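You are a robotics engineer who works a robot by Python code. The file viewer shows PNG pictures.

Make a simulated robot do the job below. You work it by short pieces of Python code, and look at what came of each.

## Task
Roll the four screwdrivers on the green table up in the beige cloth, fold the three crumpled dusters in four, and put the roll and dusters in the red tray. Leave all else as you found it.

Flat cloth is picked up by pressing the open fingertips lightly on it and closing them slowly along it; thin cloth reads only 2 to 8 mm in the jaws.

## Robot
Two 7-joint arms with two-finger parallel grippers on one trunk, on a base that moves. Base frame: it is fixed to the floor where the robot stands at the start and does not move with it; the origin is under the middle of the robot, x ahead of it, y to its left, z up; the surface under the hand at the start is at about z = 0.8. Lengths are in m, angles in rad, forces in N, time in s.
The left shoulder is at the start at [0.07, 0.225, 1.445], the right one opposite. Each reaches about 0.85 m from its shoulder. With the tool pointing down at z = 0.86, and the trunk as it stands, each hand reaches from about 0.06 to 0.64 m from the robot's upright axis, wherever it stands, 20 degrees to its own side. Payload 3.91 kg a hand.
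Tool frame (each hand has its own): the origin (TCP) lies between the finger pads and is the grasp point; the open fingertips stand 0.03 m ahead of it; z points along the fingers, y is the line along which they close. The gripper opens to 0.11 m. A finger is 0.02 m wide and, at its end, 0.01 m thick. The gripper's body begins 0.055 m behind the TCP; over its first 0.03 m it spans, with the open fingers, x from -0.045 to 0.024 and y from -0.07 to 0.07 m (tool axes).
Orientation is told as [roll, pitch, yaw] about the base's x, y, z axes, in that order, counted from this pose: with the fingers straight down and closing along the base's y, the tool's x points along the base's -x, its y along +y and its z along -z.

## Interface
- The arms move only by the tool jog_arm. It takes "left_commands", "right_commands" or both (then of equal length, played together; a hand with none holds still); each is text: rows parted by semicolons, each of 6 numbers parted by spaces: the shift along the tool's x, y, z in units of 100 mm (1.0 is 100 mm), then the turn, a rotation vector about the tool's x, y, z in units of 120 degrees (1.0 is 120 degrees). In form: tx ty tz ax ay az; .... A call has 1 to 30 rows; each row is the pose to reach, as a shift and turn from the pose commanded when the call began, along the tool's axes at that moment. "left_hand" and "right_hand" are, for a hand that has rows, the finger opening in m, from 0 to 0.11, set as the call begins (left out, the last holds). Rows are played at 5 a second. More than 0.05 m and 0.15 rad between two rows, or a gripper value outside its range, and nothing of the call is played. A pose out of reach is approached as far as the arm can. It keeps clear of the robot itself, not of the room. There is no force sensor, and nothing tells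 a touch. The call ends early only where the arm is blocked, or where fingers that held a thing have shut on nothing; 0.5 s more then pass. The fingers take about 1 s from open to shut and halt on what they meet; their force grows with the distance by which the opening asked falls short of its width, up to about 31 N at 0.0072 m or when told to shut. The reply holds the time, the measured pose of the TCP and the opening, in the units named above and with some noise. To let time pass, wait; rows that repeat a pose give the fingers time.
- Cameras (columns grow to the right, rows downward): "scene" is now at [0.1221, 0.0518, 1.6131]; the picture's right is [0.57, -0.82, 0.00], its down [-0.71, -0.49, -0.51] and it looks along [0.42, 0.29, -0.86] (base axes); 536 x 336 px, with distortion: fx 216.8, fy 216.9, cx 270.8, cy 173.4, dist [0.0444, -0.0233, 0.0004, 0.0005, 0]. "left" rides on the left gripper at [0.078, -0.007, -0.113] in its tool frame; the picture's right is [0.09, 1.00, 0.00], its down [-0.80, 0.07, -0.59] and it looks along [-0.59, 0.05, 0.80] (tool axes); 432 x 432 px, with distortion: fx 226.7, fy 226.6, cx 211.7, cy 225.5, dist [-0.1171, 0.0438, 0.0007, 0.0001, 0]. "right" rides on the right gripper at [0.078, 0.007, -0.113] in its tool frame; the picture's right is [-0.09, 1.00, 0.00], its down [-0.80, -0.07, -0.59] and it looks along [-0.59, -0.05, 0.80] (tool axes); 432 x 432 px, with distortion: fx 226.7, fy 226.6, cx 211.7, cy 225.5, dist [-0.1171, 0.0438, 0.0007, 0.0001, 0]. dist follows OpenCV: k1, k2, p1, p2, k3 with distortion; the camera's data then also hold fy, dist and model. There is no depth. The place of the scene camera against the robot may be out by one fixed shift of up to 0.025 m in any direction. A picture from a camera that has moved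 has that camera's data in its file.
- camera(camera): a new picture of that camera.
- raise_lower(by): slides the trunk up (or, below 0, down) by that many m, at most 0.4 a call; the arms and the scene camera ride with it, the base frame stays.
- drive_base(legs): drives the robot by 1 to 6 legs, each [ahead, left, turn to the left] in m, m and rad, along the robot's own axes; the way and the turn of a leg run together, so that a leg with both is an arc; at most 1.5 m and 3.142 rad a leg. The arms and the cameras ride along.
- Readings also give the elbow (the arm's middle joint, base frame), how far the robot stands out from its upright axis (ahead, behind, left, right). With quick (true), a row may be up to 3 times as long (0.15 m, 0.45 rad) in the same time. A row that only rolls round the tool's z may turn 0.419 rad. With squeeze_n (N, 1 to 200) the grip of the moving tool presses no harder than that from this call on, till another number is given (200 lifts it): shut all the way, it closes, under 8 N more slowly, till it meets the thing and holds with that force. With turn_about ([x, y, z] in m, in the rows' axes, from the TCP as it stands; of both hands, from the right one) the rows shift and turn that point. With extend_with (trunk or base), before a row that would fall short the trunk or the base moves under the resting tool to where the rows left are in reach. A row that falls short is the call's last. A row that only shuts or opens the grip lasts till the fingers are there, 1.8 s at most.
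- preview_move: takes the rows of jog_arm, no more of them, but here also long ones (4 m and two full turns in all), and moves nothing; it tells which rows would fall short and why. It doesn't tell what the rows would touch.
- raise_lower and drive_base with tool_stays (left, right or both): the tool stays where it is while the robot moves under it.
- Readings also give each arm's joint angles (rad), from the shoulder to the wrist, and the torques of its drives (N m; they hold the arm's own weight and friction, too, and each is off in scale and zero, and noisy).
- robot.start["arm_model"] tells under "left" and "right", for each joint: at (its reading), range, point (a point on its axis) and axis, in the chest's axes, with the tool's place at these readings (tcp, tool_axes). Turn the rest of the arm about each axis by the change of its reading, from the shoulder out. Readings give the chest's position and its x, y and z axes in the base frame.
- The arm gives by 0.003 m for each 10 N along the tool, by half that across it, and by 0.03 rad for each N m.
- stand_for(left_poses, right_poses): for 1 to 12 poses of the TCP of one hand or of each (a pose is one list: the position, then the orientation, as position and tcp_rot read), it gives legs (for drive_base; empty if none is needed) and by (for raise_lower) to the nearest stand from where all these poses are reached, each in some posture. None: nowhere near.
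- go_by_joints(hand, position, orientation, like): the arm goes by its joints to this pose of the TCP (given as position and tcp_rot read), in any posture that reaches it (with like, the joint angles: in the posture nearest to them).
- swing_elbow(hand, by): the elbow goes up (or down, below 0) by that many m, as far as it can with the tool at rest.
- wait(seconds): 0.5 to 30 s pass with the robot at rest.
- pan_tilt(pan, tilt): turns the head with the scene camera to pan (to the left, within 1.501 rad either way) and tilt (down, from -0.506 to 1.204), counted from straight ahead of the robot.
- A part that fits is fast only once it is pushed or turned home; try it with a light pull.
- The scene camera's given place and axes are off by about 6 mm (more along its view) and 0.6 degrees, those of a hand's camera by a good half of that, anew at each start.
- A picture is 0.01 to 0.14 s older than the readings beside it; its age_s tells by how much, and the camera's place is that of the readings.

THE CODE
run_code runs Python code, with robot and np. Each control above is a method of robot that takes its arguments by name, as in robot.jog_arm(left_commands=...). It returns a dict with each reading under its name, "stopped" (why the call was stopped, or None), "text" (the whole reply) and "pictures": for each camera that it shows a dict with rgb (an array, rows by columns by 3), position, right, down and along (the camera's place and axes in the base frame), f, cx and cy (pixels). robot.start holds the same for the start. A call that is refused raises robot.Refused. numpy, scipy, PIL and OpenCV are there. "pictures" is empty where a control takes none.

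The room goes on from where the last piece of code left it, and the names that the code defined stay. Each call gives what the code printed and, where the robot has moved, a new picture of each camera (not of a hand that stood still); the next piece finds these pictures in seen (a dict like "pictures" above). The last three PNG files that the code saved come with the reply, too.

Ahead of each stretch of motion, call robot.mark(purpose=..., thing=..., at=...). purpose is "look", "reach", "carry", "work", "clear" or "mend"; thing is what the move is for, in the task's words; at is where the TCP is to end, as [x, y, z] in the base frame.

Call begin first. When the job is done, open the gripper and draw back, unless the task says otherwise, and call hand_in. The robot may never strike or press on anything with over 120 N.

Request:
begin()

```text
The code runs in /workdir/runs/start0.
clock: 0.0
left_position: [0.1923, 0.5893, 0.9563]
left_tcp_rot: [-0.002, 0.0, 0.0]
left_opening: 0.1099
left_joint angles: [-0.232, 1.775, -0.993, 1.623, -0.335, 0.148, 1.635]
left_joint torques: [5.39, 17.96, 2.67, -2.56, -0.11, -0.04, -0.07]
left_elbow: [0.091, 0.522, 1.486]
right_position: [0.4432, 0.0167, 1.024]
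right_tcp_rot: [0.002, 0.0, -0.002]
right_opening: 0.1099
right_joint angles: [0.178, -0.131, -0.532, 1.571, -0.084, -1.787, 0.63]
right_joint torques: [9.95, -6.69, -0.66, 8.88, 0.02, -0.01, -0.06]
right_elbow: [0.139, -0.176, 1.157]
trunk travel left (down, up): [-0.94, 0.0]
robot x, y, heading: [-0.001, -0.0016, 0.001]
stands out: [0.5, 0.26, 0.66, 0.28]
chest position: [0.0035, 0.0039, 1.4448]
chest axes: [[1.0, 0.0, -0.0024], [0.0, 1.0, -0.0027], [0.0024, 0.0027, 1.0]]
head pan, tilt: [0.607, 1.037]
at 0 s; pictures: scene, right, left
```

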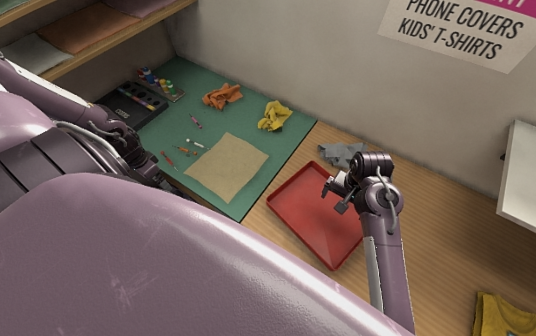

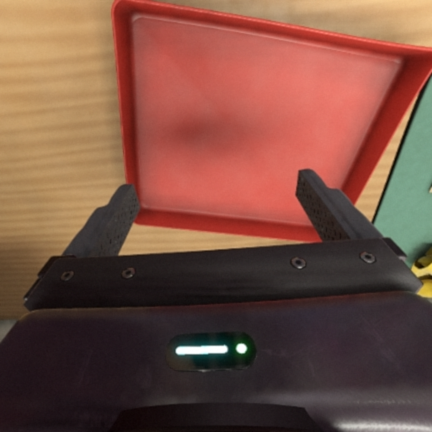

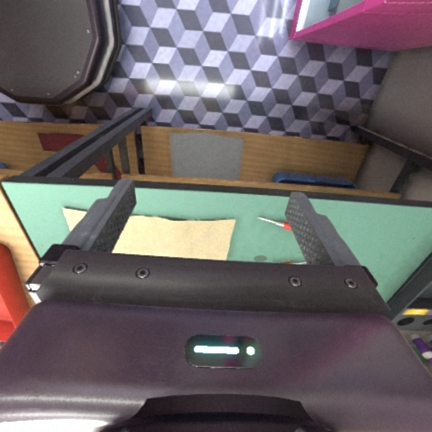

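```python
import numpy as np, cv2
from PIL import Image
print(robot.start.keys())
for k,v in robot.start['pictures'].items():
    print(k,{a:(b if a!='rgb' else b.shape) for a,b in v.items()})
print(robot.start['arm_model'])
p=robot.start['pictures']['scene']
im=Image.fromarray(p['rgb'])
im.resize((1608,1008),Image.LANCZOS).save('a.png')
im.crop((90,50,390,280)).resize((1500,1150),Image.LANCZOS).save('b.png')
print(robot.start['text'])
```

```text
dict_keys(['stopped', 'text', 'clock', 'left_position', 'left_tcp_rot', 'left_opening', 'left_joint angles', 'left_joint torques', 'left_elbow', 'right_position', 'right_tcp_rot', 'right_opening', 'right_joint angles', 'right_joint torques', 'right_elbow', 'trunk travel left (down, up)', 'robot x, y, heading', 'stands out', 'chest position', 'chest axes', 'head pan, tilt', 'pictures', 'arm_model'])
scene {'position': array([0.1221, 0.0518, 1.6131]), 'right': array([ 5.709e-01, -8.210e-01,  8.000e-04]), 'down': array([-0.7079, -0.4927, -0.5061]), 'along': array([ 0.4159,  0.2883, -0.8625]), 'f': 216.8, 'cx': 270.8, 'cy': 173.4, 'fy': 216.9, 'dist': array([ 0.0444, -0.0233,  0.0004,  0.0005,  0.    ]), 'model': 'radial', 'age_s': 0.031, 'rgb': (336, 536, 3)}
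right {'position': array([0.365 , 0.0236, 1.1364]), 'right': array([0.0898, 0.996 , 0.0017]), 'down': array([ 0.8013, -0.0733,  0.5938]), 'along': array([ 0.5915, -0.052 , -0.8046]), 'f': 226.7, 'cx': 211.7, 'cy': 225.5, 'fy': 226.6, 'dist': array([-1.171e-01,  4.380e-02,  7.000e-04,  1.000e-04,  0.000e+00]), 'model': 'radial', 'age_s': 0.035, 'rgb': (432, 432, 3)}
left {'position': array([0.1135, 0.5831, 1.0698]), 'right': array([-0.0872,  0.9962, -0.0013]), 'down': array([0.8014, 0.0709, 0.5939]), 'along': array([ 0.5917,  0.0506, -0.8046]), 'f': 226.7, 'cx': 211.7, 'cy': 225.5, 'fy': 226.6, 'dist': array([-1.171e-01,  4.380e-02,  7.000e-04,  1.000e-04,  0.000e+00]), 'model': 'radial', 'age_s': 0.024, 'rgb': (432, 432, 3)}
{'left': {'at': [-0.23248, 1.77517, -0.99344, 1.62385, -0.3351, 0.148, 1.63625], 'range': [[-1.15192, 2.96706], [-0.40143, 2.56563], [-2.56563, 2.56563], [0.03491, 2.51327], [-1.46608, 1.46608], [-2.00713, 2.00713], [-3.00197, 3.00197]], 'point': [[0.0665, 0.1511, 0.0008], [0.0665, 0.2211, 0.001], [0.0707, 0.3092, 0.019], [0.0873, 0.5181, 0.0426], [0.1858, 0.5722, -0.2201], [0.1869, 0.5835, -0.2942], [0.1871, 0.5836, -0.3492]], 'axis': [[0.0, -1.0, -0.0027], [0.9736, 0.0006, -0.2281], [-0.0463, -0.9787, -0.2002], [-0.9377, 0.1117, -0.3289], [-0.0645, -0.9864, -0.151], [-0.9978, 0.0659, -0.004], [-0.0043, -0.0033, 1.0]], 'slides': [False, False, False, False, False, False, False], 'tcp': [0.1877, 0.5841, -0.4842], 'tool_axes': [[-1.0, 0.0005, -0.0043], [0.0005, 1.0, 0.0034], [0.0043, 0.0033, -1.0]]}, 'right': {'at': [0.17785, -0.13038, -0.5325, 1.57062, -0.08395, -1.78704, 0.62989], 'range': [[-1.15192, 2.96706], [-0.40143, 2.56563], [-2.56563, 2.56563], [0.03491, 2.51327], [-1.46608, 1.46608], [-2.00713, 2.00713], [-3.00197, 3.00197]], 'point': [[0.0665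, -0.1589, -0.0001], [0.0665, -0.2289, -0.0003], [0.0825, -0.217, -0.088], [0.1365, -0.179, -0.2884], [0.3783, -0.0331, -0.245], [0.4374, 0.0099, -0.2284], [0.4377, 0.0103, -0.2834]], 'axis': [[0.0, -1.0, -0.0027], [-0.9838, 0.0005, -0.1792], [0.1777, 0.1327, -0.9751], [0.5196, -0.8541, -0.0215], [0.1776, 0.1326, -0.9751], [0.5879, -0.8089, -0.0029], [0.0041, 0.0066, -1.0]], 'slides': [False, False, False, False, False, False, False], 'tcp': [0.4382, 0.0111, -0.4184], 'tool_axes': [[-1.0, 0.0014, -0.004], [0.0014, 1.0, 0.0066], [0.0041, 0.0066, -1.0]]}}
clock: 0.0
left_position: [0.1923, 0.5893, 0.9563]
left_tcp_rot: [-0.002, 0.0, 0.0]
left_opening: 0.1099
left_joint angles: [-0.232, 1.775, -0.993, 1.623, -0.335, 0.148, 1.635]
left_joint torques: [5.39, 17.96, 2.67, -2.56, -0.11, -0.04, -0.07]
left_elbow: [0.091, 0.522, 1.486]
right_position: [0.4432, 0.0167, 1.024]
right_tcp_rot: [0.002, 0.0, -0.002]
right_opening: 0.1099
right_joint angles: [0.178, -0.131, -0.532, 1.571, -0.084, -1.787, 0.63]
right_joint torques: [9.95, -6.69, -0.66, 8.88, 0.02, -0.01, -0.06]
right_elbow: [0.139, -0.176, 1.157]
trunk travel left (down, up): [-0.94, 0.0]
robot x, y, heading: [-0.001, -0.0016, 0.001]
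stands out: [0.5, 0.26, 0.66, 0.28]
chest position: [0.0035, 0.0039, 1.4448]
chest axes: [[1.0, 0.0, -0.0024], [0.0, 1.0, -0.0027], [0.0024, 0.0027, 1.0]]
head pan, tilt: [0.607, 1.037]
at 0 s; pictures: a.png, b.png
```

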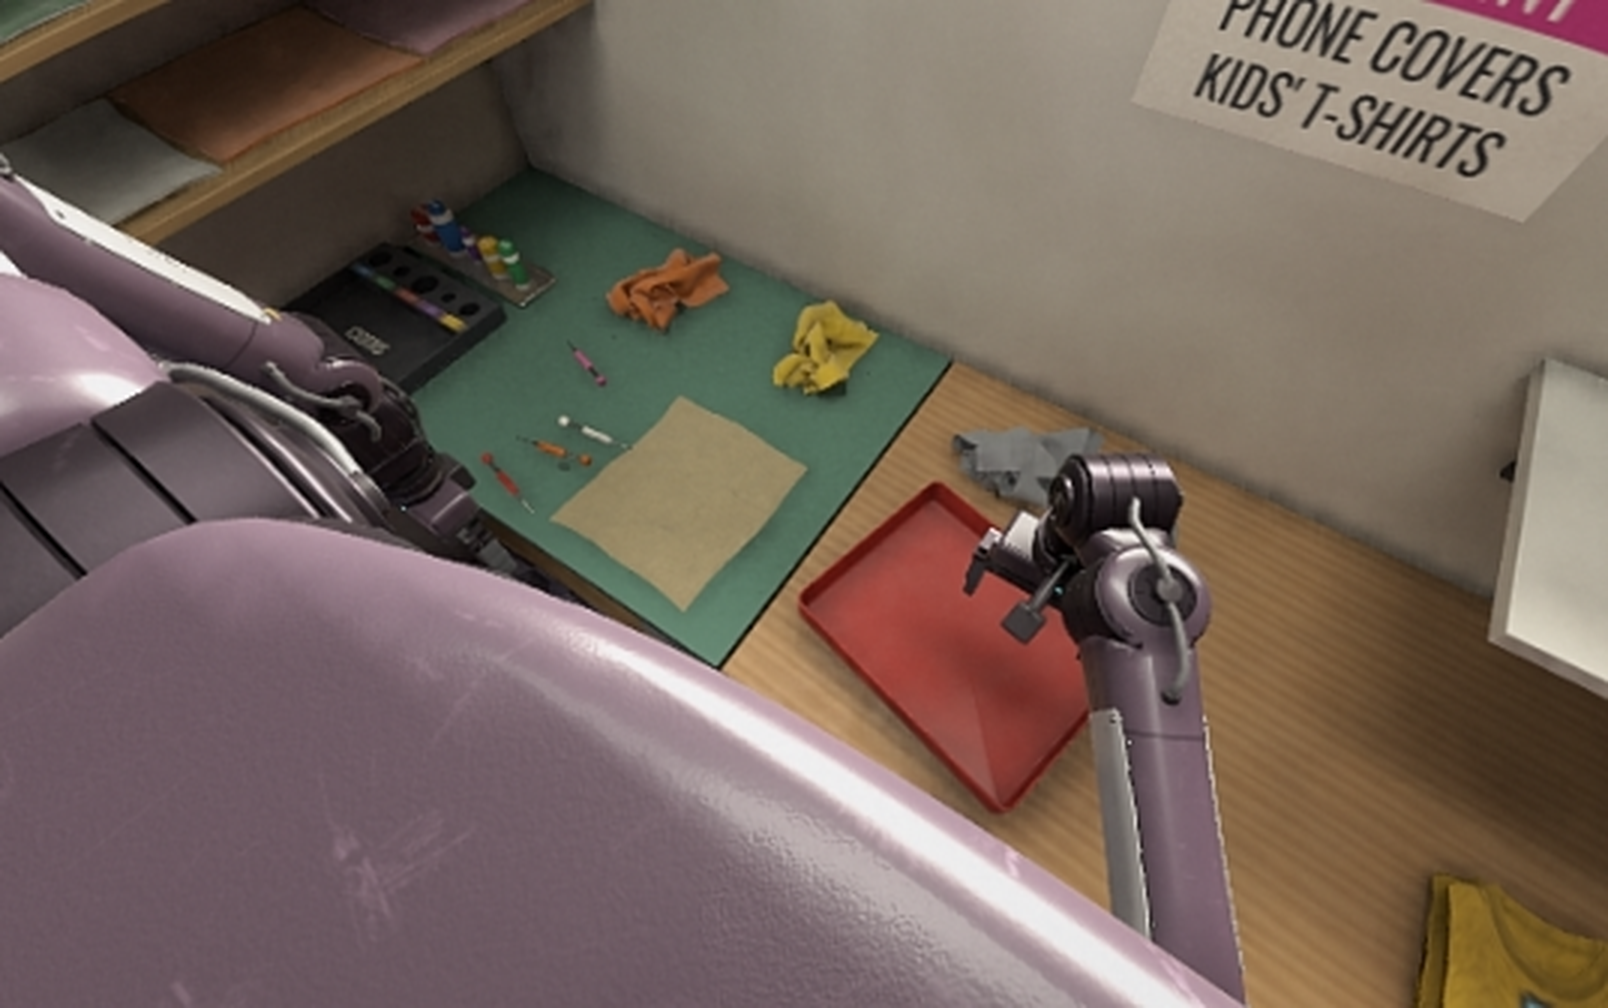

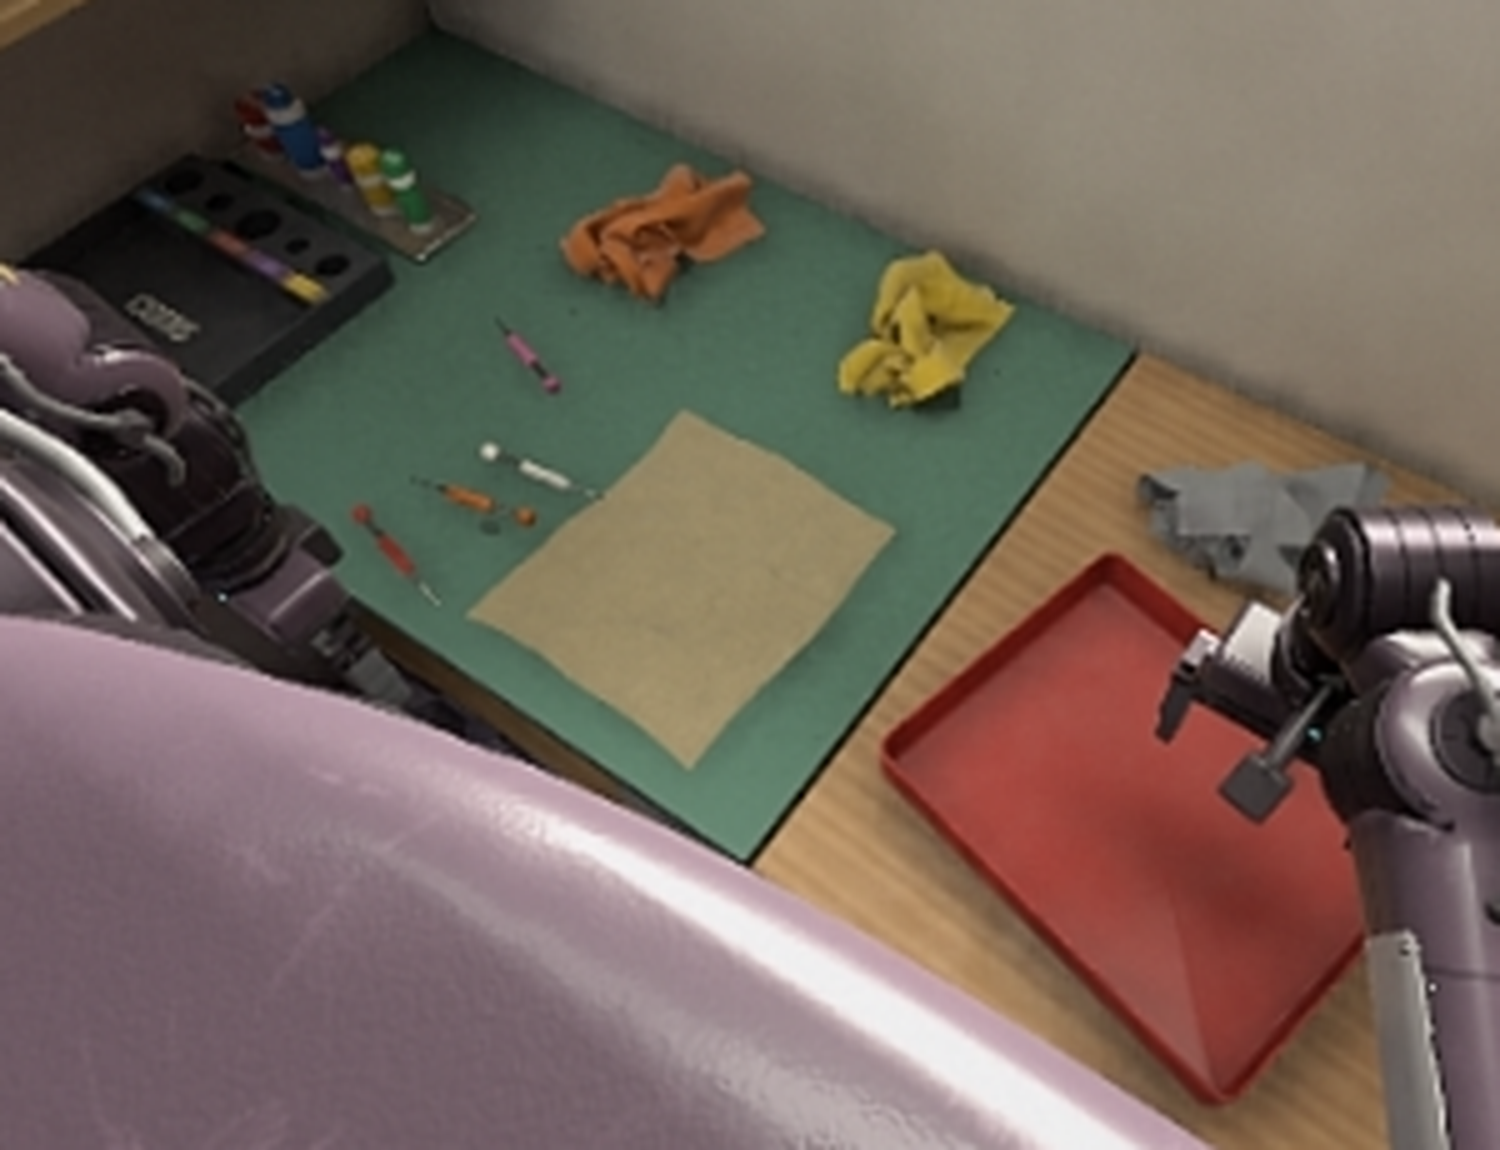

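```python
from scipy.spatial.transform import Rotation as Rot
from PIL import ImageDraw
def Kd(p):
    return np.array([[p['f'],0,p['cx']],[0,p['fy'],p['cy']],[0,0,1.]]), np.array(p['dist'],float)
def Rc(p):
    return np.array([p['right'],p['down'],p['along']],float)
def proj(p,P):
    P=np.asarray(P,float).reshape(-1,3)
    c=(P-p['position'])@Rc(p).T
    x=c[:,0]/c[:,2]; y=c[:,1]/c[:,2]
    k1,k2,p1,p2,k3=p['dist']; r2=x*x+y*y
    f=1+k1*r2+k2*r2*r2+k3*r2**3
    xd=x*f+2*p1*x*y+p2*(r2+2*x*x); yd=y*f+p1*(r2+2*y*y)+2*p2*x*y
    uv=np.stack([p['f']*xd+p['cx'],p['fy']*yd+p['cy']],1)
    uv[(c[:,2]<=0.01)|(r2>3.0)]=-1000
    return uv
def ray(p,uv):
    K,d=Kd(p)
    n=cv2.undistortPointsIter(np.asarray(uv,float).reshape(-1,1,2),K,d,None,None,(3,50,1e-9)).reshape(-1,2)
    v=np.c_[n,np.ones(len(n))]@Rc(p)
    return v/np.linalg.norm(v,axis=1,keepdims=True)
def unproj(p,uv,z):
    v=ray(p,uv); t=(z-p['position'][2])/v[:,2]
    return p['position']+v*t[:,None]
def tri(obs):
    A=np.zeros((3,3));b=np.zeros(3)
    for p,uv in obs:
        v=ray(p,uv)[0]; M=np.eye(3)-np.outer(v,v); A+=M;b+=M@p['position']
    X=np.linalg.solve(A,b)
    return X,[np.round(np.linalg.norm(np.cross(X-p['position'],ray(p,uv)[0])),4) for p,uv in obs]
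def ortho(p,xr,yr,z,res=0.001,grid=0.05,name=None,pts=None):
    # image: up = +x, left = +y
    xs=np.arange(xr[1],xr[0],-res); ys=np.arange(yr[1],yr[0],-res)
    X,Y=np.meshgrid(xs,ys,indexing='ij')
    uv=proj(p,np.stack([X.ravel(),Y.ravel(),np.full(X.size,z)],1)).astype(np.float32)
    out=cv2.remap(p['rgb'],uv[:,0].reshape(X.shape),uv[:,1].reshape(X.shape),cv2.INTER_CUBIC)
    raw=out.copy()
    im=Image.fromarray(out); d=ImageDraw.Draw(im,'RGBA')
    if grid:
        for x in np.arange(np.ceil(xr[0]/grid)*grid,xr[1],grid):
            r=(xr[1]-x)/res; d.line([(0,r),(im.width,r)],fill=(255,255,255,60)); d.text((2,r-11),'%.2f'%x,fill=(255,255,0,255))
        for y in np.arange(np.ceil(yr[0]/grid)*grid,yr[1],grid):
            c=(yr[1]-y)/res; d.line([(c,0),(c,im.height)],fill=(255,255,255,60)); d.text((c+2,2),'%.2f'%y,fill=(0,255,255,255))
    if pts is not None:
        for q in pts:
            r=(xr[1]-q[0])/res;c=(yr[1]-q[1])/res; d.ellipse([c-4,r-4,c+4,r+4],outline=(255,0,0,255))
    if name: im.save(name)
    return raw
S0=robot.start['pictures']
ortho(S0['scene'],(0.1,0.95),(-0.5,1.15),0.8,name='a.png')
ortho(S0['left'],(0.1,0.6),(0.1,1.0),0.8,name='b.png')
ortho(S0['right'],(0.1,0.95),(-0.4,0.6),0.8,name='c.png')
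```

```text
at 0 s; pictures: a.png, b.png, c.png
```

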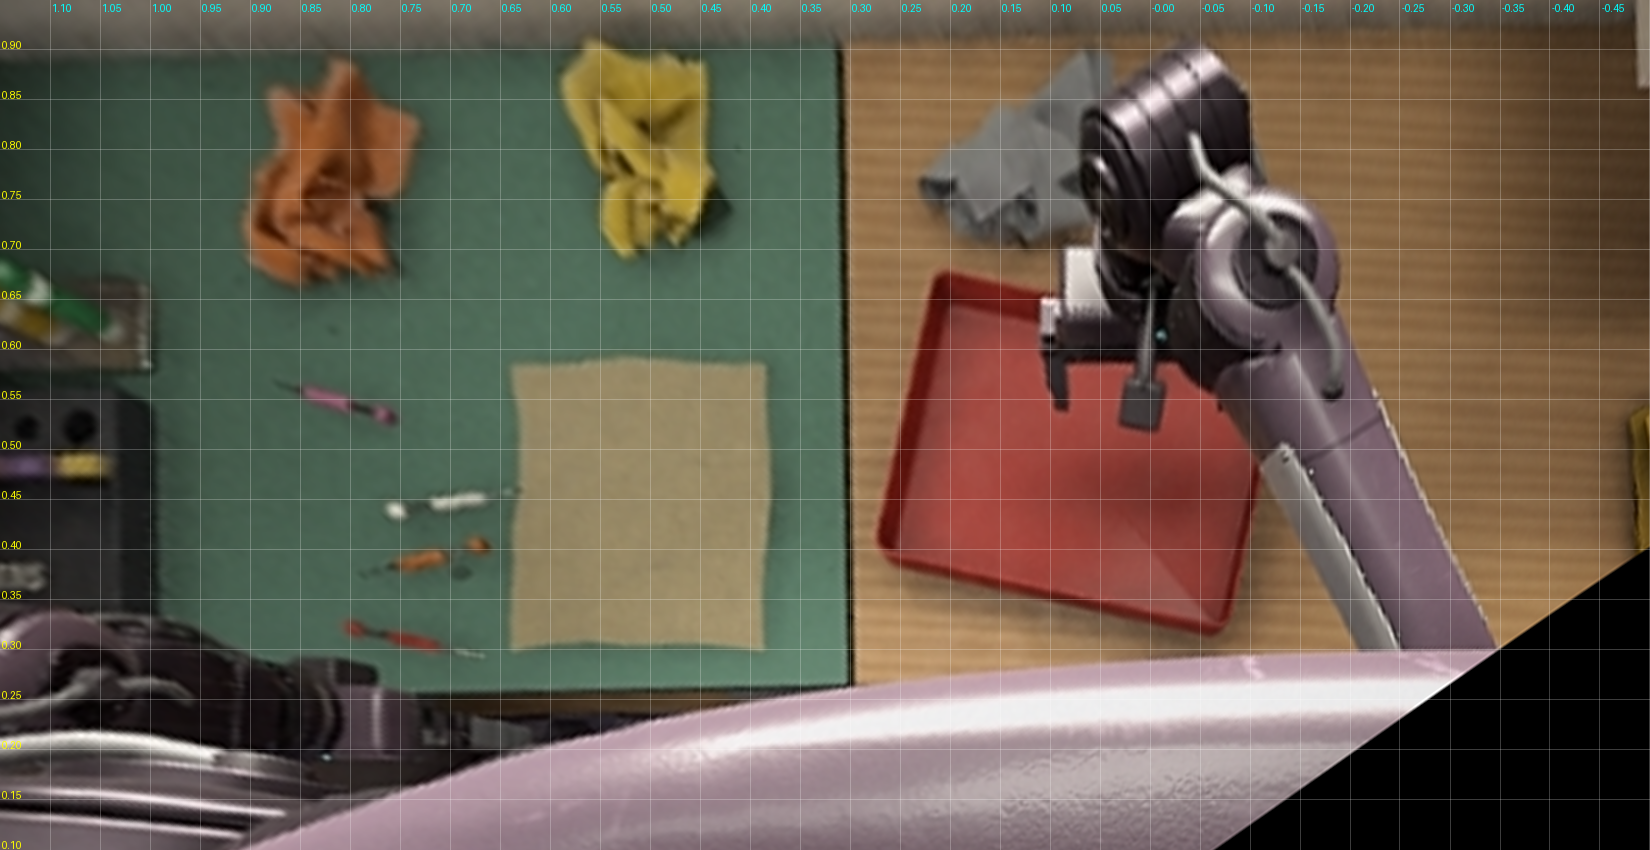

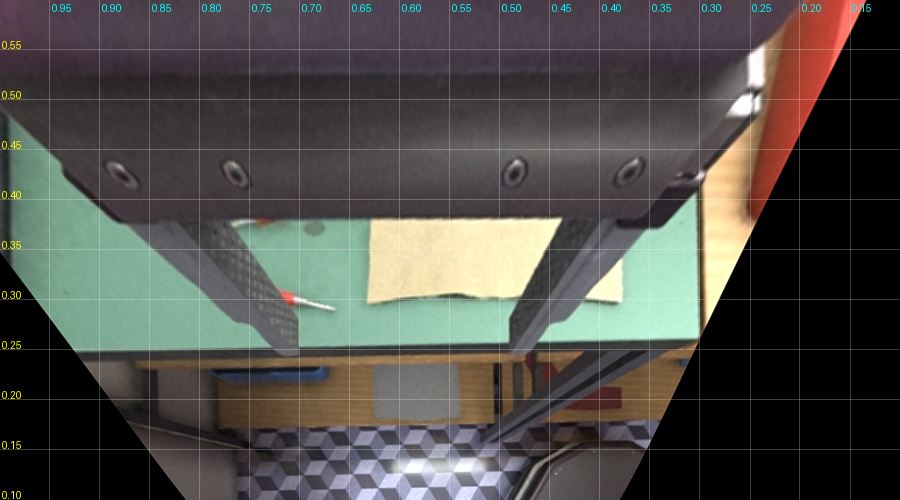

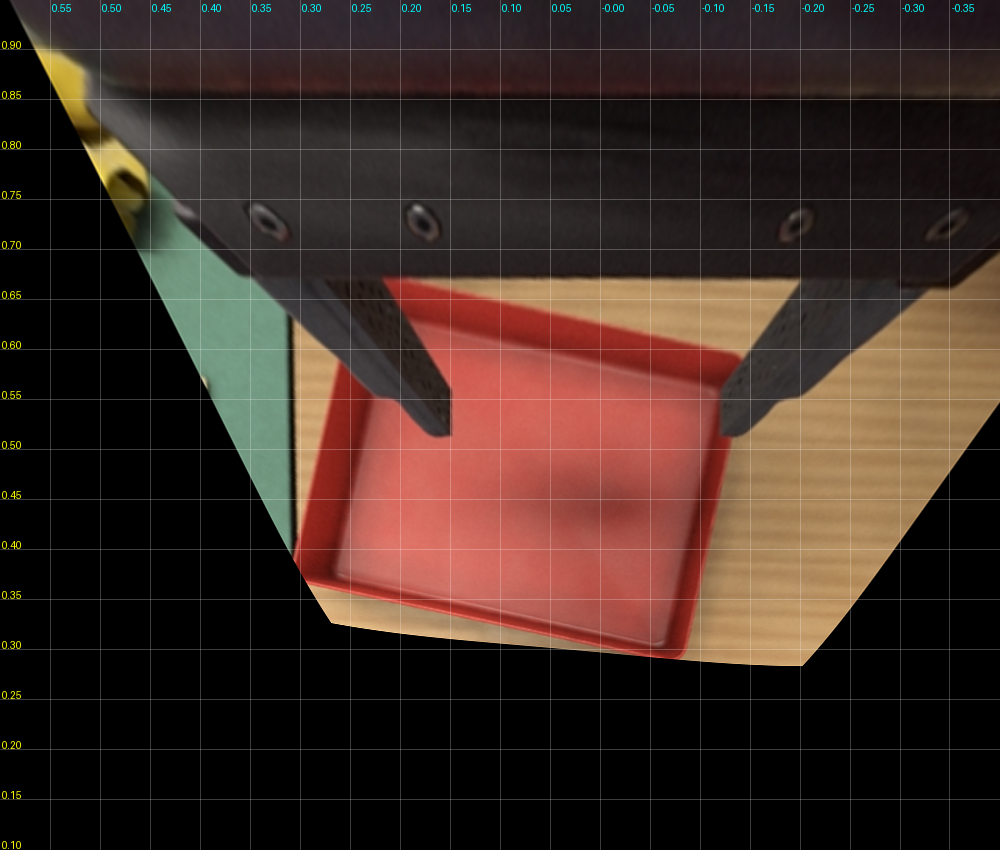

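```python
Image.fromarray(S0['left']['rgb']).resize((1296,1296),Image.LANCZOS).save('a.png')
ortho(S0['left'],(-0.3,0.6),(-0.3,1.5),0.0,res=0.0015,grid=0.1,name='b.png')
for z in (0,0.2,0.4,0.6): print(z,unproj(S0['left'],[(295,37),(370,52),(432,47),(120,20),(70,103),(10,100)],z).round(3).tolist())
for z in (1.0,1.1,1.2,1.3): print(z,unproj(S0['scene'],[(50,82),(197,2),(2,27),(38,2),(497,213),(516,120)],z).round(3).tolist())
print(unproj(S0['scene'],[(177,55),(152,70),(317,120)],0.8))
print([m for m in dir(robot) if not m.startswith('_')])
```

```text
0 [[-0.017, 0.888, 0.0], [-0.003, 1.198, 0.0], [-0.033, 1.425, 0.0], [-0.009, 0.231, 0.0], [0.287, -0.029, 0.0], [0.291, -0.297, 0.0]]
0.2 [[0.008, 0.831, 0.2], [0.019, 1.083, 0.2], [-0.005, 1.268, 0.2], [0.014, 0.297, 0.2], [0.254, 0.085, 0.2], [0.258, -0.132, 0.2]]
0.4 [[0.032, 0.774, 0.4], [0.041, 0.968, 0.4], [0.022, 1.11, 0.4], [0.037, 0.363, 0.4], [0.222, 0.2, 0.4], [0.225, 0.032, 0.4]]
0.6 [[0.056, 0.717, 0.6], [0.062, 0.853, 0.6], [0.049, 0.953, 0.6], [0.06, 0.429, 0.6], [0.19, 0.314, 0.6], [0.192, 0.197, 0.6]]
1.0 [[0.251, 1.284, 1.0], [1.132, 1.284, 1.0], [0.34, 2.002, 1.0], [0.6, 2.104, 1.0], [0.684, -0.359, 1.0], [1.134, -0.365, 1.0]]
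1.1 [[0.23, 1.083, 1.1], [0.967, 1.083, 1.1], [0.304, 1.684, 1.1], [0.522, 1.769, 1.1], [0.592, -0.292, 1.1], [0.969, -0.297, 1.1]]
1.2 [[0.209, 0.882, 1.2], [0.802, 0.882, 1.2], [0.269, 1.366, 1.2], [0.444, 1.434, 1.2], [0.501, -0.225, 1.2], [0.804, -0.229, 1.2]]
1.3 [[0.188, 0.681, 1.3], [0.638, 0.681, 1.3], [0.233, 1.048, 1.3], [0.366, 1.1, 1.3], [0.409, -0.158, 1.3], [0.639, -0.161, 1.3]]
[[0.88389356 1.29593253 0.8       ]
 [0.69444837 1.30375037 0.8       ]
 [0.90466883 0.3105641  0.8       ]]
['Refused', 'start']
at 0 s; pictures: a.png, b.png
```

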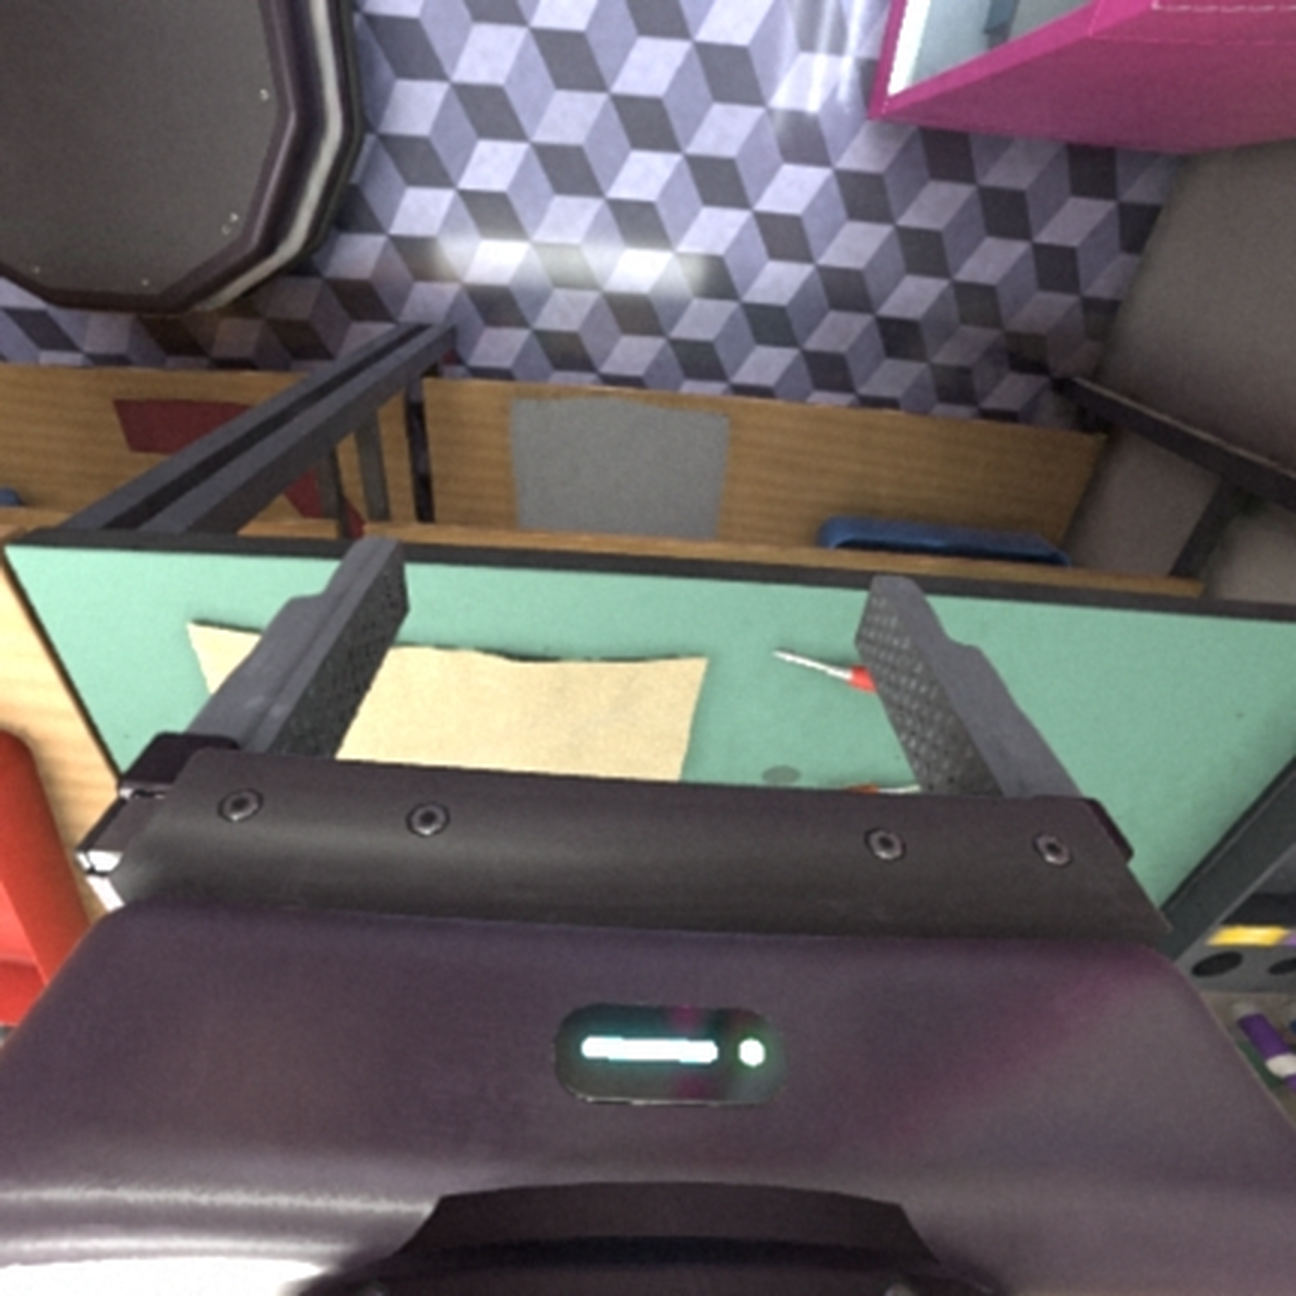

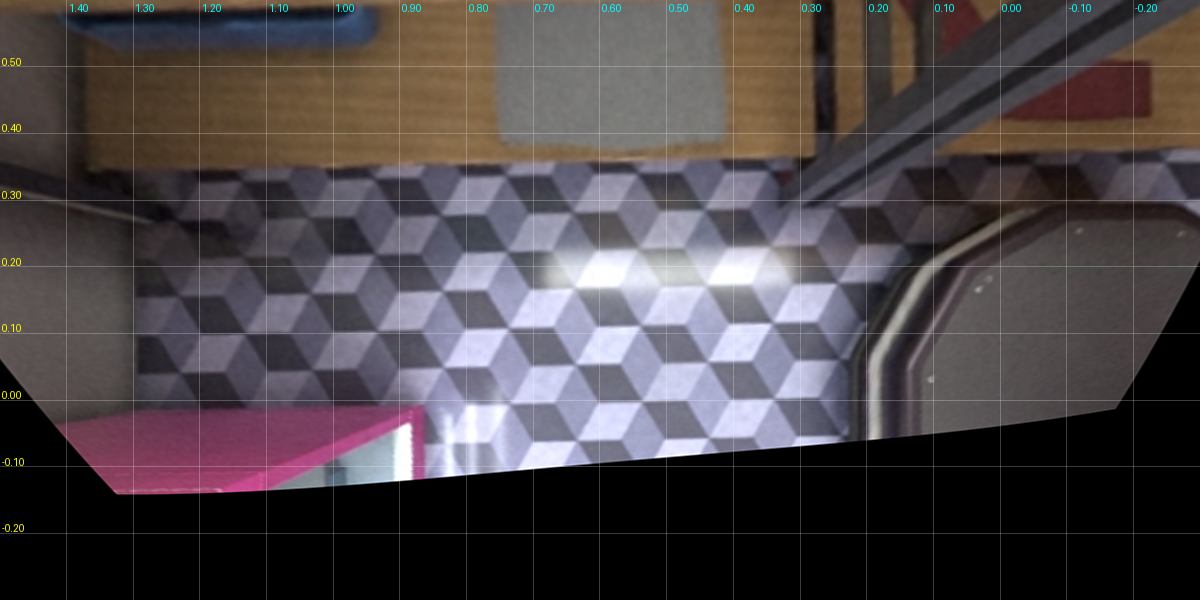

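```python
from scipy.spatial.transform import Slerp
from scipy.interpolate import PchipInterpolator
R0=np.diag([-1.,1,-1])
D=np.deg2rad
def rpy2R(r): return Rot.from_euler('xyz',r).as_matrix()@R0
def R2rpy(R): return Rot.from_matrix(R@R0.T).as_euler('xyz')
def Rx(a): return Rot.from_rotvec([D(a),0,0]).as_matrix()
def Ry(a): return Rot.from_rotvec([0,D(a),0]).as_matrix()
def Rz(a): return Rot.from_rotvec([0,0,D(a)]).as_matrix()
def Rdown(yaw=0,fwd=0,left=0):
    # fingers down, yawed; then leaned so the fingers point forward (+x) by fwd deg and to +y by left deg
    return Rx(left)@Ry(-fwd)@Rz(yaw)@R0
ST={'last':robot.start}
CMD={}
def meas(h,r=None):
    r=r or ST['last']
    return np.array(r[h+'_position'],float),rpy2R(r[h+'_tcp_rot'])
def sync(h=None):
    for k in ([h] if h else ['left','right']): CMD[k]=meas(k)
sync()
def brief(r):
    print('t',r['clock'],'stopped:',r['stopped'])
    for h in ('left','right'):
        if h+'_position' in r:
            p,R=meas(h,r)
            print(' ',h,p.round(4).tolist(),np.rad2deg(r[h+'_tcp_rot']).round(1).tolist(),'open',r[h+'_opening'],'err mm',((p-CMD[h][0])*1000).round(1).tolist(),'elbow',r.get(h+'_elbow'),'q',r.get(h+'_joint angles'))
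def tip2tcp(p,R): return np.asarray(p,float)-0.03*R[:,2]
def tip(h): return CMD[h][0]+0.03*CMD[h][1][:,2]
def dense(start,wps,smooth=True,N=400):
    # wps: list of (tip position, R); returns dense samples of tip pos and R
    P=np.array([start[0]]+[np.asarray(w[0],float) for w in wps]); Rs=[start[1]]+[w[1] for w in wps]
    ang=[Rot.from_matrix(Rs[i].T@Rs[i+1]).magnitude() for i in range(len(wps))]
    d=np.maximum(np.linalg.norm(np.diff(P,axis=0),axis=1),np.array(ang)*0.3)+1e-5
    return P,Rs,d
def plan(paths,v=0.2,w=0.6,smooth=True,ease=True,minrows=1):
    # paths: {hand:[(tip,R),...]} with the same number of waypoints; returns {hand:[(tcp,R)]}
    info={h:dense((tip(h),CMD[h][1]),wp) for h,wp in paths.items()}
    d=np.max([i[2] for i in info.values()],axis=0); s=np.r_[0,np.cumsum(d)]
    u=np.linspace(0,s[-1],600); smp={}
    cost=np.zeros(len(u)-1)
    for h,(P,Rs,_) in info.items():
        pos=PchipInterpolator(s,P)(u) if smooth and len(s)>2 else np.stack([np.interp(u,s,P[:,k]) for k in range(3)],1)
        rr=Slerp(s,Rot.from_matrix(np.array(Rs)))(np.clip(u,0,s[-1]))
        tcp=pos-0.03*rr.as_matrix()[:,:,2]
        smp[h]=(tcp,rr)
        cost=np.maximum(cost,np.maximum(np.linalg.norm(np.diff(tcp,axis=0),axis=1)/min(v*0.2,0.047),(rr[:-1].inv()*rr[1:]).magnitude()/min(w*0.2,0.14)))
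    c=np.r_[0,np.cumsum(cost+1e-9)]; T=c[-1]
    n=max(minrows,1,int(np.ceil(T+(1.2 if ease and T>1.5 else 0))))
    wt=np.ones(n)
    if ease and n>=3: wt[0]=0.55; wt[-1]=0.35
    while T*wt.max()/wt.sum()>1.03: wt=np.insert(wt,len(wt)//2,1.0)
    tt=np.cumsum(wt)/wt.sum()*T
    uu=np.interp(tt,c,u); out={}
    for h,(tcp,rr) in smp.items():
        pp=np.stack([np.interp(uu,u,tcp[:,k]) for k in range(3)],1); R=Slerp(u,rr)(np.clip(uu,0,u[-1])).as_matrix()
        out[h]=list(zip(pp,R))
    return out
def rowtext(h,poses):
    p0,Rb=CMD[h]
    return '; '.join(' '.join('%.5f'%x for x in np.r_[Rb.T@(p-p0)*10,Rot.from_matrix(Rb.T@R).as_rotvec()/D(120)]) for p,R in poses)
def play(rows,grip=None,quiet=False,**kw):
    n=len(next(iter(rows.values()))); r=None
    k=int(np.ceil(n/30)); sz=int(np.ceil(n/k))
    for i in range(0,n,sz):
        a=dict(kw)
        for h in rows:
            a[h+'_commands']=rowtext(h,rows[h][i:i+sz])
            if grip and h in grip and i==0: a[h+'_hand']=float(grip[h])
        r=robot.jog_arm(**a); ST['last']=r
        for h in rows: CMD[h]=rows[h][i:i+sz][-1]
        if r['stopped']:
            brief(r); print(r['text'][:700])
            for h in rows: sync(h)
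            raise RuntimeError('stopped: '+str(r['stopped']))
    if not quiet: brief(r)
    return r
def go(L=None,R=None,gl=None,gr=None,v=0.2,w=0.65,smooth=True,ease=True,minrows=1,quiet=False,**kw):
    paths={}
    if L is not None: paths['left']=L
    if R is not None: paths['right']=R
    g={}
    if gl is not None: g['left']=gl
    if gr is not None: g['right']=gr
    return play(plan(paths,v,w,smooth,ease,minrows),g,quiet,**kw)
def grip(gl=None,gr=None,n=1,quiet=False,**kw):
    rows={};g={}
    if gl is not None: rows['left']=[CMD['left']]*n; g['left']=gl
    if gr is not None: rows['right']=[CMD['right']]*n; g['right']=gr
    return play(rows,g,quiet,**kw)
def prev(L=None,R=None,full=False):
    a={}
    for h,wp in (('left',L),('right',R)):
        if wp is not None: a[h+'_commands']=rowtext(h,[(tip2tcp(p,Rm),Rm) for p,Rm in wp])
    r=robot.preview_move(**a); print(r['text'][:1200]); return r
def mark(purpose,thing,at,R=None):
    at=np.asarray(at,float)
    if R is not None: at=tip2tcp(at,R)
    robot.mark(purpose=purpose,thing=thing,at=[round(float(x),3) for x in at])
def cam(c):
    r=robot.camera(camera=c); return r['pictures'][c]
def save(p,name,k=3,box=None):
    im=Image.fromarray(p['rgb'])
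    if box: im=im.crop(box)
    im.resize((int(im.width*k),int(im.height*k)),Image.LANCZOS).save(name)
r=prev(L=[((0.34,0.68,0.96),Rdown(-90))])
print(r.keys())
print(robot.stand_for(left_poses=[[0.31,0.75,0.83,0,0,-1.57],[0.55,0.82,0.83,0,0,-1.57],[0.32,0.58,0.83,0,0,-1.57]],right_poses=[[0.32,0.44,0.83,0,0,1.57],[0.58,0.44,0.83,0,0,1.57]])['text'])
```

```text
every row is in reach
dict_keys(['stopped', 'text', 'every row is in reach', 'pictures'])
legs: [[0.0, 0.525, 0.0]]
by: -0.4
at 0 s; pictures: scene
```

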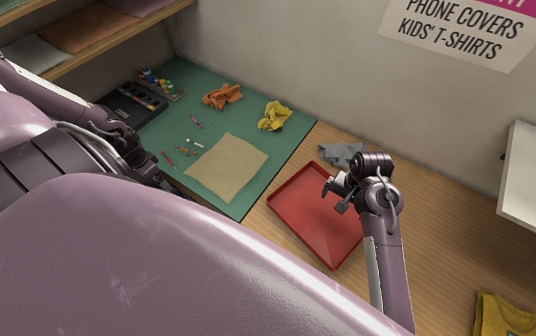

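```python
mark('reach','screwdrivers',(0.35,0.69,0.99))
go(L=[((0.35,0.69,0.96),Rdown(-90))],gl=0.045)
L1=cam('left')
r=robot.drive_base(legs=[[0,0.48,0]],tool_stays='both'); ST['last']=r; print(r['text']); sync()
```

```text
t 3.3 stopped: None
  left [0.3504, 0.6913, 0.9894] [0.0, -0.2, -90.2] open 0.0453 err mm [0.4, 1.3, -0.6] elbow [0.156, 0.497, 1.349] q [0.621, 1.176, -0.761, 0.562, -1.246, -0.082, -0.771]
  right [0.4424, 0.0165, 1.0245] [0.0, 0.1, -0.1] open 0.1099 err mm [-0.8, -0.2, 0.5] elbow [0.138, -0.176, 1.156] q [0.175, -0.129, -0.534, 1.578, -0.084, -1.791, 0.632]
clock: 5.5
left_position: [0.3505, 0.6889, 0.991]
left_tcp_rot: [0.0, -0.002, -1.576]
left_opening: 0.0453
left_joint angles: [0.274, 1.349, -0.646, 1.129, -1.15, -0.04, -0.356]
left_joint torques: [10.14, 17.79, 5.45, -0.67, -0.07, -0.09, -0.08]
left_elbow: [0.106, 0.586, 1.375]
right_position: [0.4428, 0.0155, 1.0241]
right_tcp_rot: [0.002, 0.002, -0.002]
right_opening: 0.1099
right_joint angles: [0.087, -0.068, -0.38, 1.705, -0.119, -1.812, 0.501]
right_joint torques: [9.68, -4.43, -1.06, 8.68, 0.11, -0.05, -0.02]
right_elbow: [0.114, -0.126, 1.149]
trunk travel left (down, up): [-0.94, 0.0]
robot x, y, heading: [-0.0009, 0.0741, -0.004]
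stands out: [0.49, 0.26, 0.72, 0.28]
chest position: [0.0041, 0.0738, 1.4448]
chest axes: [[1.0, -0.0002, -0.0028], [0.0002, 1.0, -0.0017], [0.0028, 0.0017, 1.0]]
head pan, tilt: [0.607, 1.037]
cut short: leg 1
at 6 s; pictures: scene, left
```

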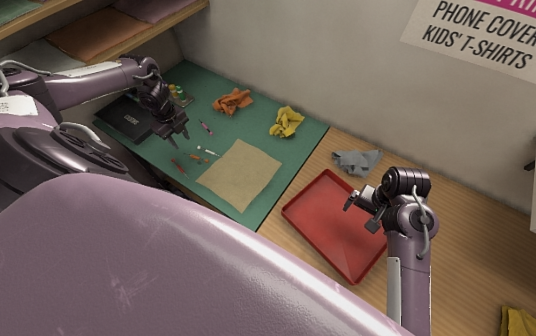

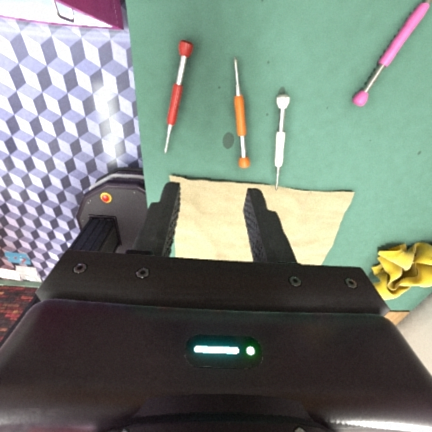

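```python
print({k:v for k,v in r.items() if k not in('pictures','text')})
L2=seen['left']
ortho(L2,(0.24,0.64),(0.5,0.9),0.8,res=0.0004,grid=0.02,name='a.png')
ortho(seen['scene'],(0.24,0.64),(0.3,0.9),0.8,res=0.0006,grid=0.02,name='b.png')
save(L2,'c.png')
```

```text
{'stopped': None, 'clock': 5.5, 'left_position': [0.3505, 0.6889, 0.991], 'left_tcp_rot': [0.0, -0.002, -1.576], 'left_opening': 0.0453, 'left_joint angles': [0.274, 1.349, -0.646, 1.129, -1.15, -0.04, -0.356], 'left_joint torques': [10.14, 17.79, 5.45, -0.67, -0.07, -0.09, -0.08], 'left_elbow': [0.106, 0.586, 1.375], 'right_position': [0.4428, 0.0155, 1.0241], 'right_tcp_rot': [0.002, 0.002, -0.002], 'right_opening': 0.1099, 'right_joint angles': [0.087, -0.068, -0.38, 1.705, -0.119, -1.812, 0.501], 'right_joint torques': [9.68, -4.43, -1.06, 8.68, 0.11, -0.05, -0.02], 'right_elbow': [0.114, -0.126, 1.149], 'trunk travel left (down, up)': [-0.94, 0.0], 'robot x, y, heading': [-0.0009, 0.0741, -0.004], 'stands out': [0.49, 0.26, 0.72, 0.28], 'chest position': [0.0041, 0.0738, 1.4448], 'chest axes': [[1.0, -0.0002, -0.0028], [0.0002, 1.0, -0.0017], [0.0028, 0.0017, 1.0]], 'head pan, tilt': [0.607, 1.037], 'cut short': 'leg 1'}
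at 6 s; pictures: a.png, b.png, c.png
```

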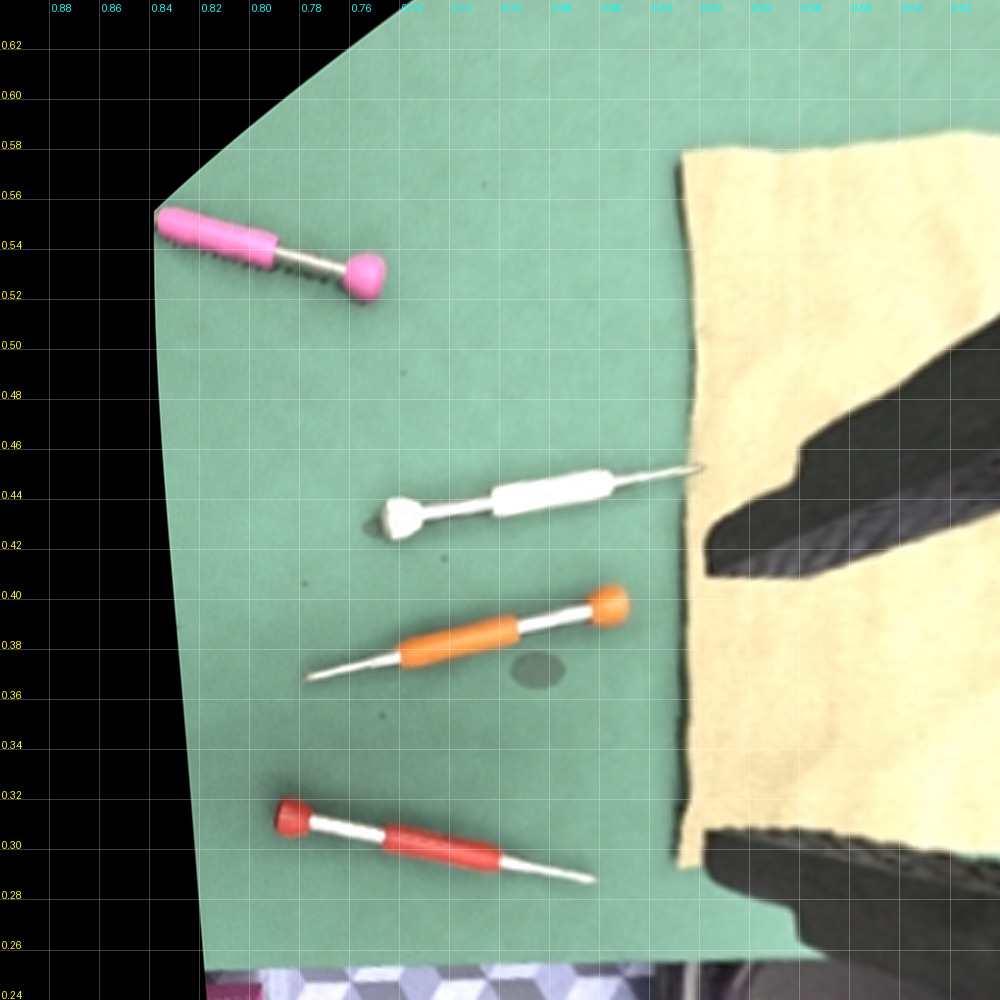

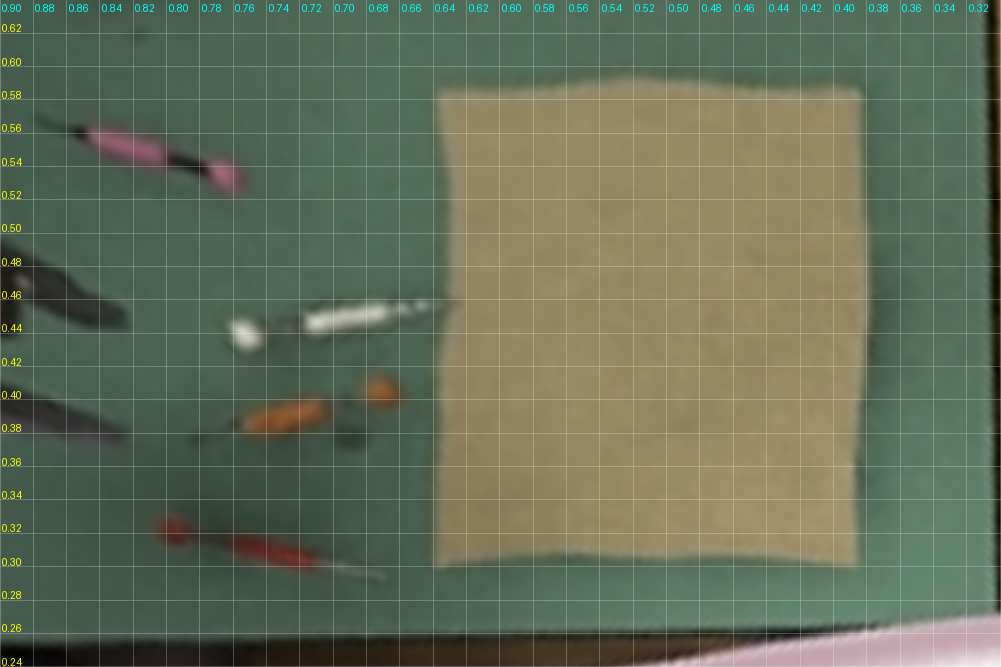

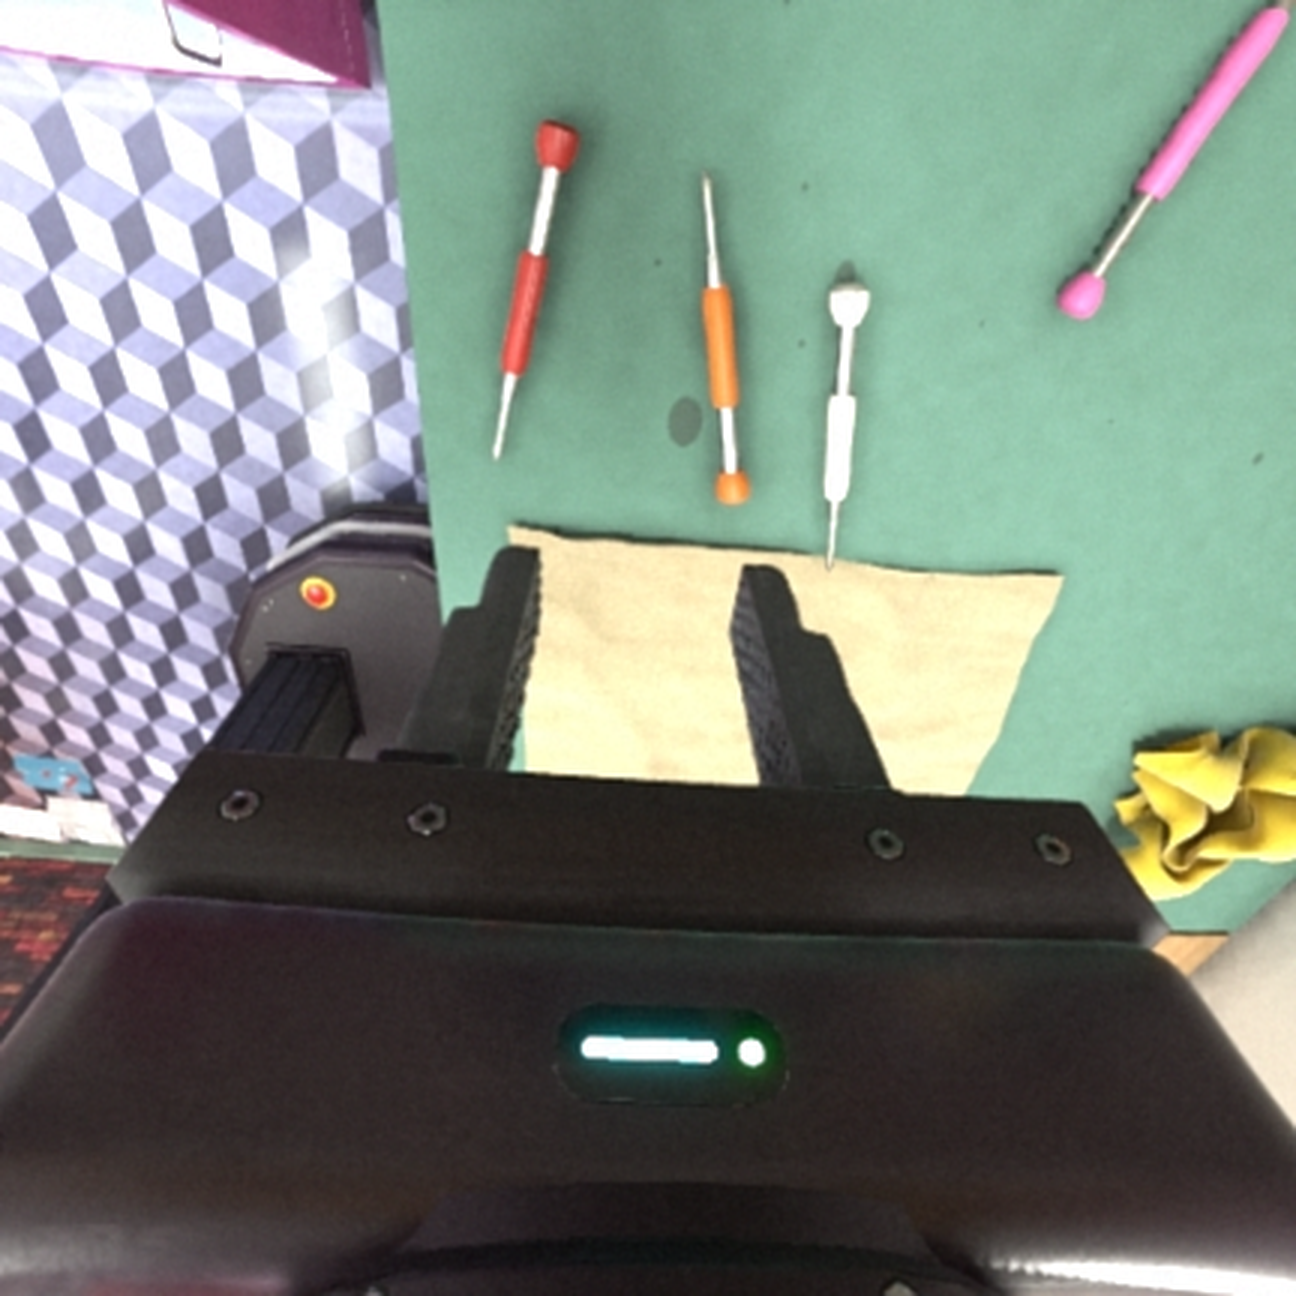

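```python
def px(u,v,k=3,o=(0,0)): return ((u+0.5)/k-0.5+o[0],(v+0.5)/k-0.5+o[1])
for a,b in [((708,658),(509,526)),((775,653),(496,459)),((781,775),(685,421))]:
    print(tri([(S0['left'],px(*a)),(L2,px(*b))]))
mark('reach','beige cloth and screwdrivers',CMD['left'][0])
r=robot.drive_base(legs=[[0,0.40,0]],tool_stays='both'); ST['last']=r; print(r['text']); sync()
```

```text
(array([0.29412689, 0.6320185 , 0.80544134]), [np.float64(0.0009), np.float64(0.0009)])
(array([0.2888341 , 0.6636886 , 0.80451361]), [np.float64(0.0006), np.float64(0.0006)])
(array([0.37188733, 0.68576252, 0.8003571 ]), [np.float64(0.0004), np.float64(0.0004)])
clock: 6.7
left_position: [0.3508, 0.6877, 0.9918]
left_tcp_rot: [0.0, -0.002, -1.576]
left_opening: 0.0453
left_joint angles: [0.237, 1.372, -0.641, 1.21, -1.131, -0.044, -0.291]
left_joint torques: [10.39, 17.01, 6.48, -0.51, -0.12, -0.13, -0.07]
left_elbow: [0.103, 0.603, 1.38]
right_position: [0.4428, 0.0141, 1.0242]
right_tcp_rot: [0.002, 0.002, -0.002]
right_opening: 0.1099
right_joint angles: [0.068, -0.059, -0.342, 1.73, -0.126, -1.815, 0.469]
right_joint torques: [9.65, -3.94, -1.14, 8.68, 0.09, -0.05, -0.02]
right_elbow: [0.109, -0.114, 1.1481]
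trunk travel left (down, up): [-0.94, 0.0]
robot x, y, heading: [-0.0011, 0.0892, 0.001]
stands out: [0.49, 0.26, 0.7, 0.28]
chest position: [0.0041, 0.0881, 1.4448]
chest axes: [[1.0, -0.0003, -0.0028], [0.0003, 1.0, -0.001], [0.0028, 0.001, 1.0]]
head pan, tilt: [0.607, 1.037]
cut short: leg 1
at 7 s; pictures: scene
```

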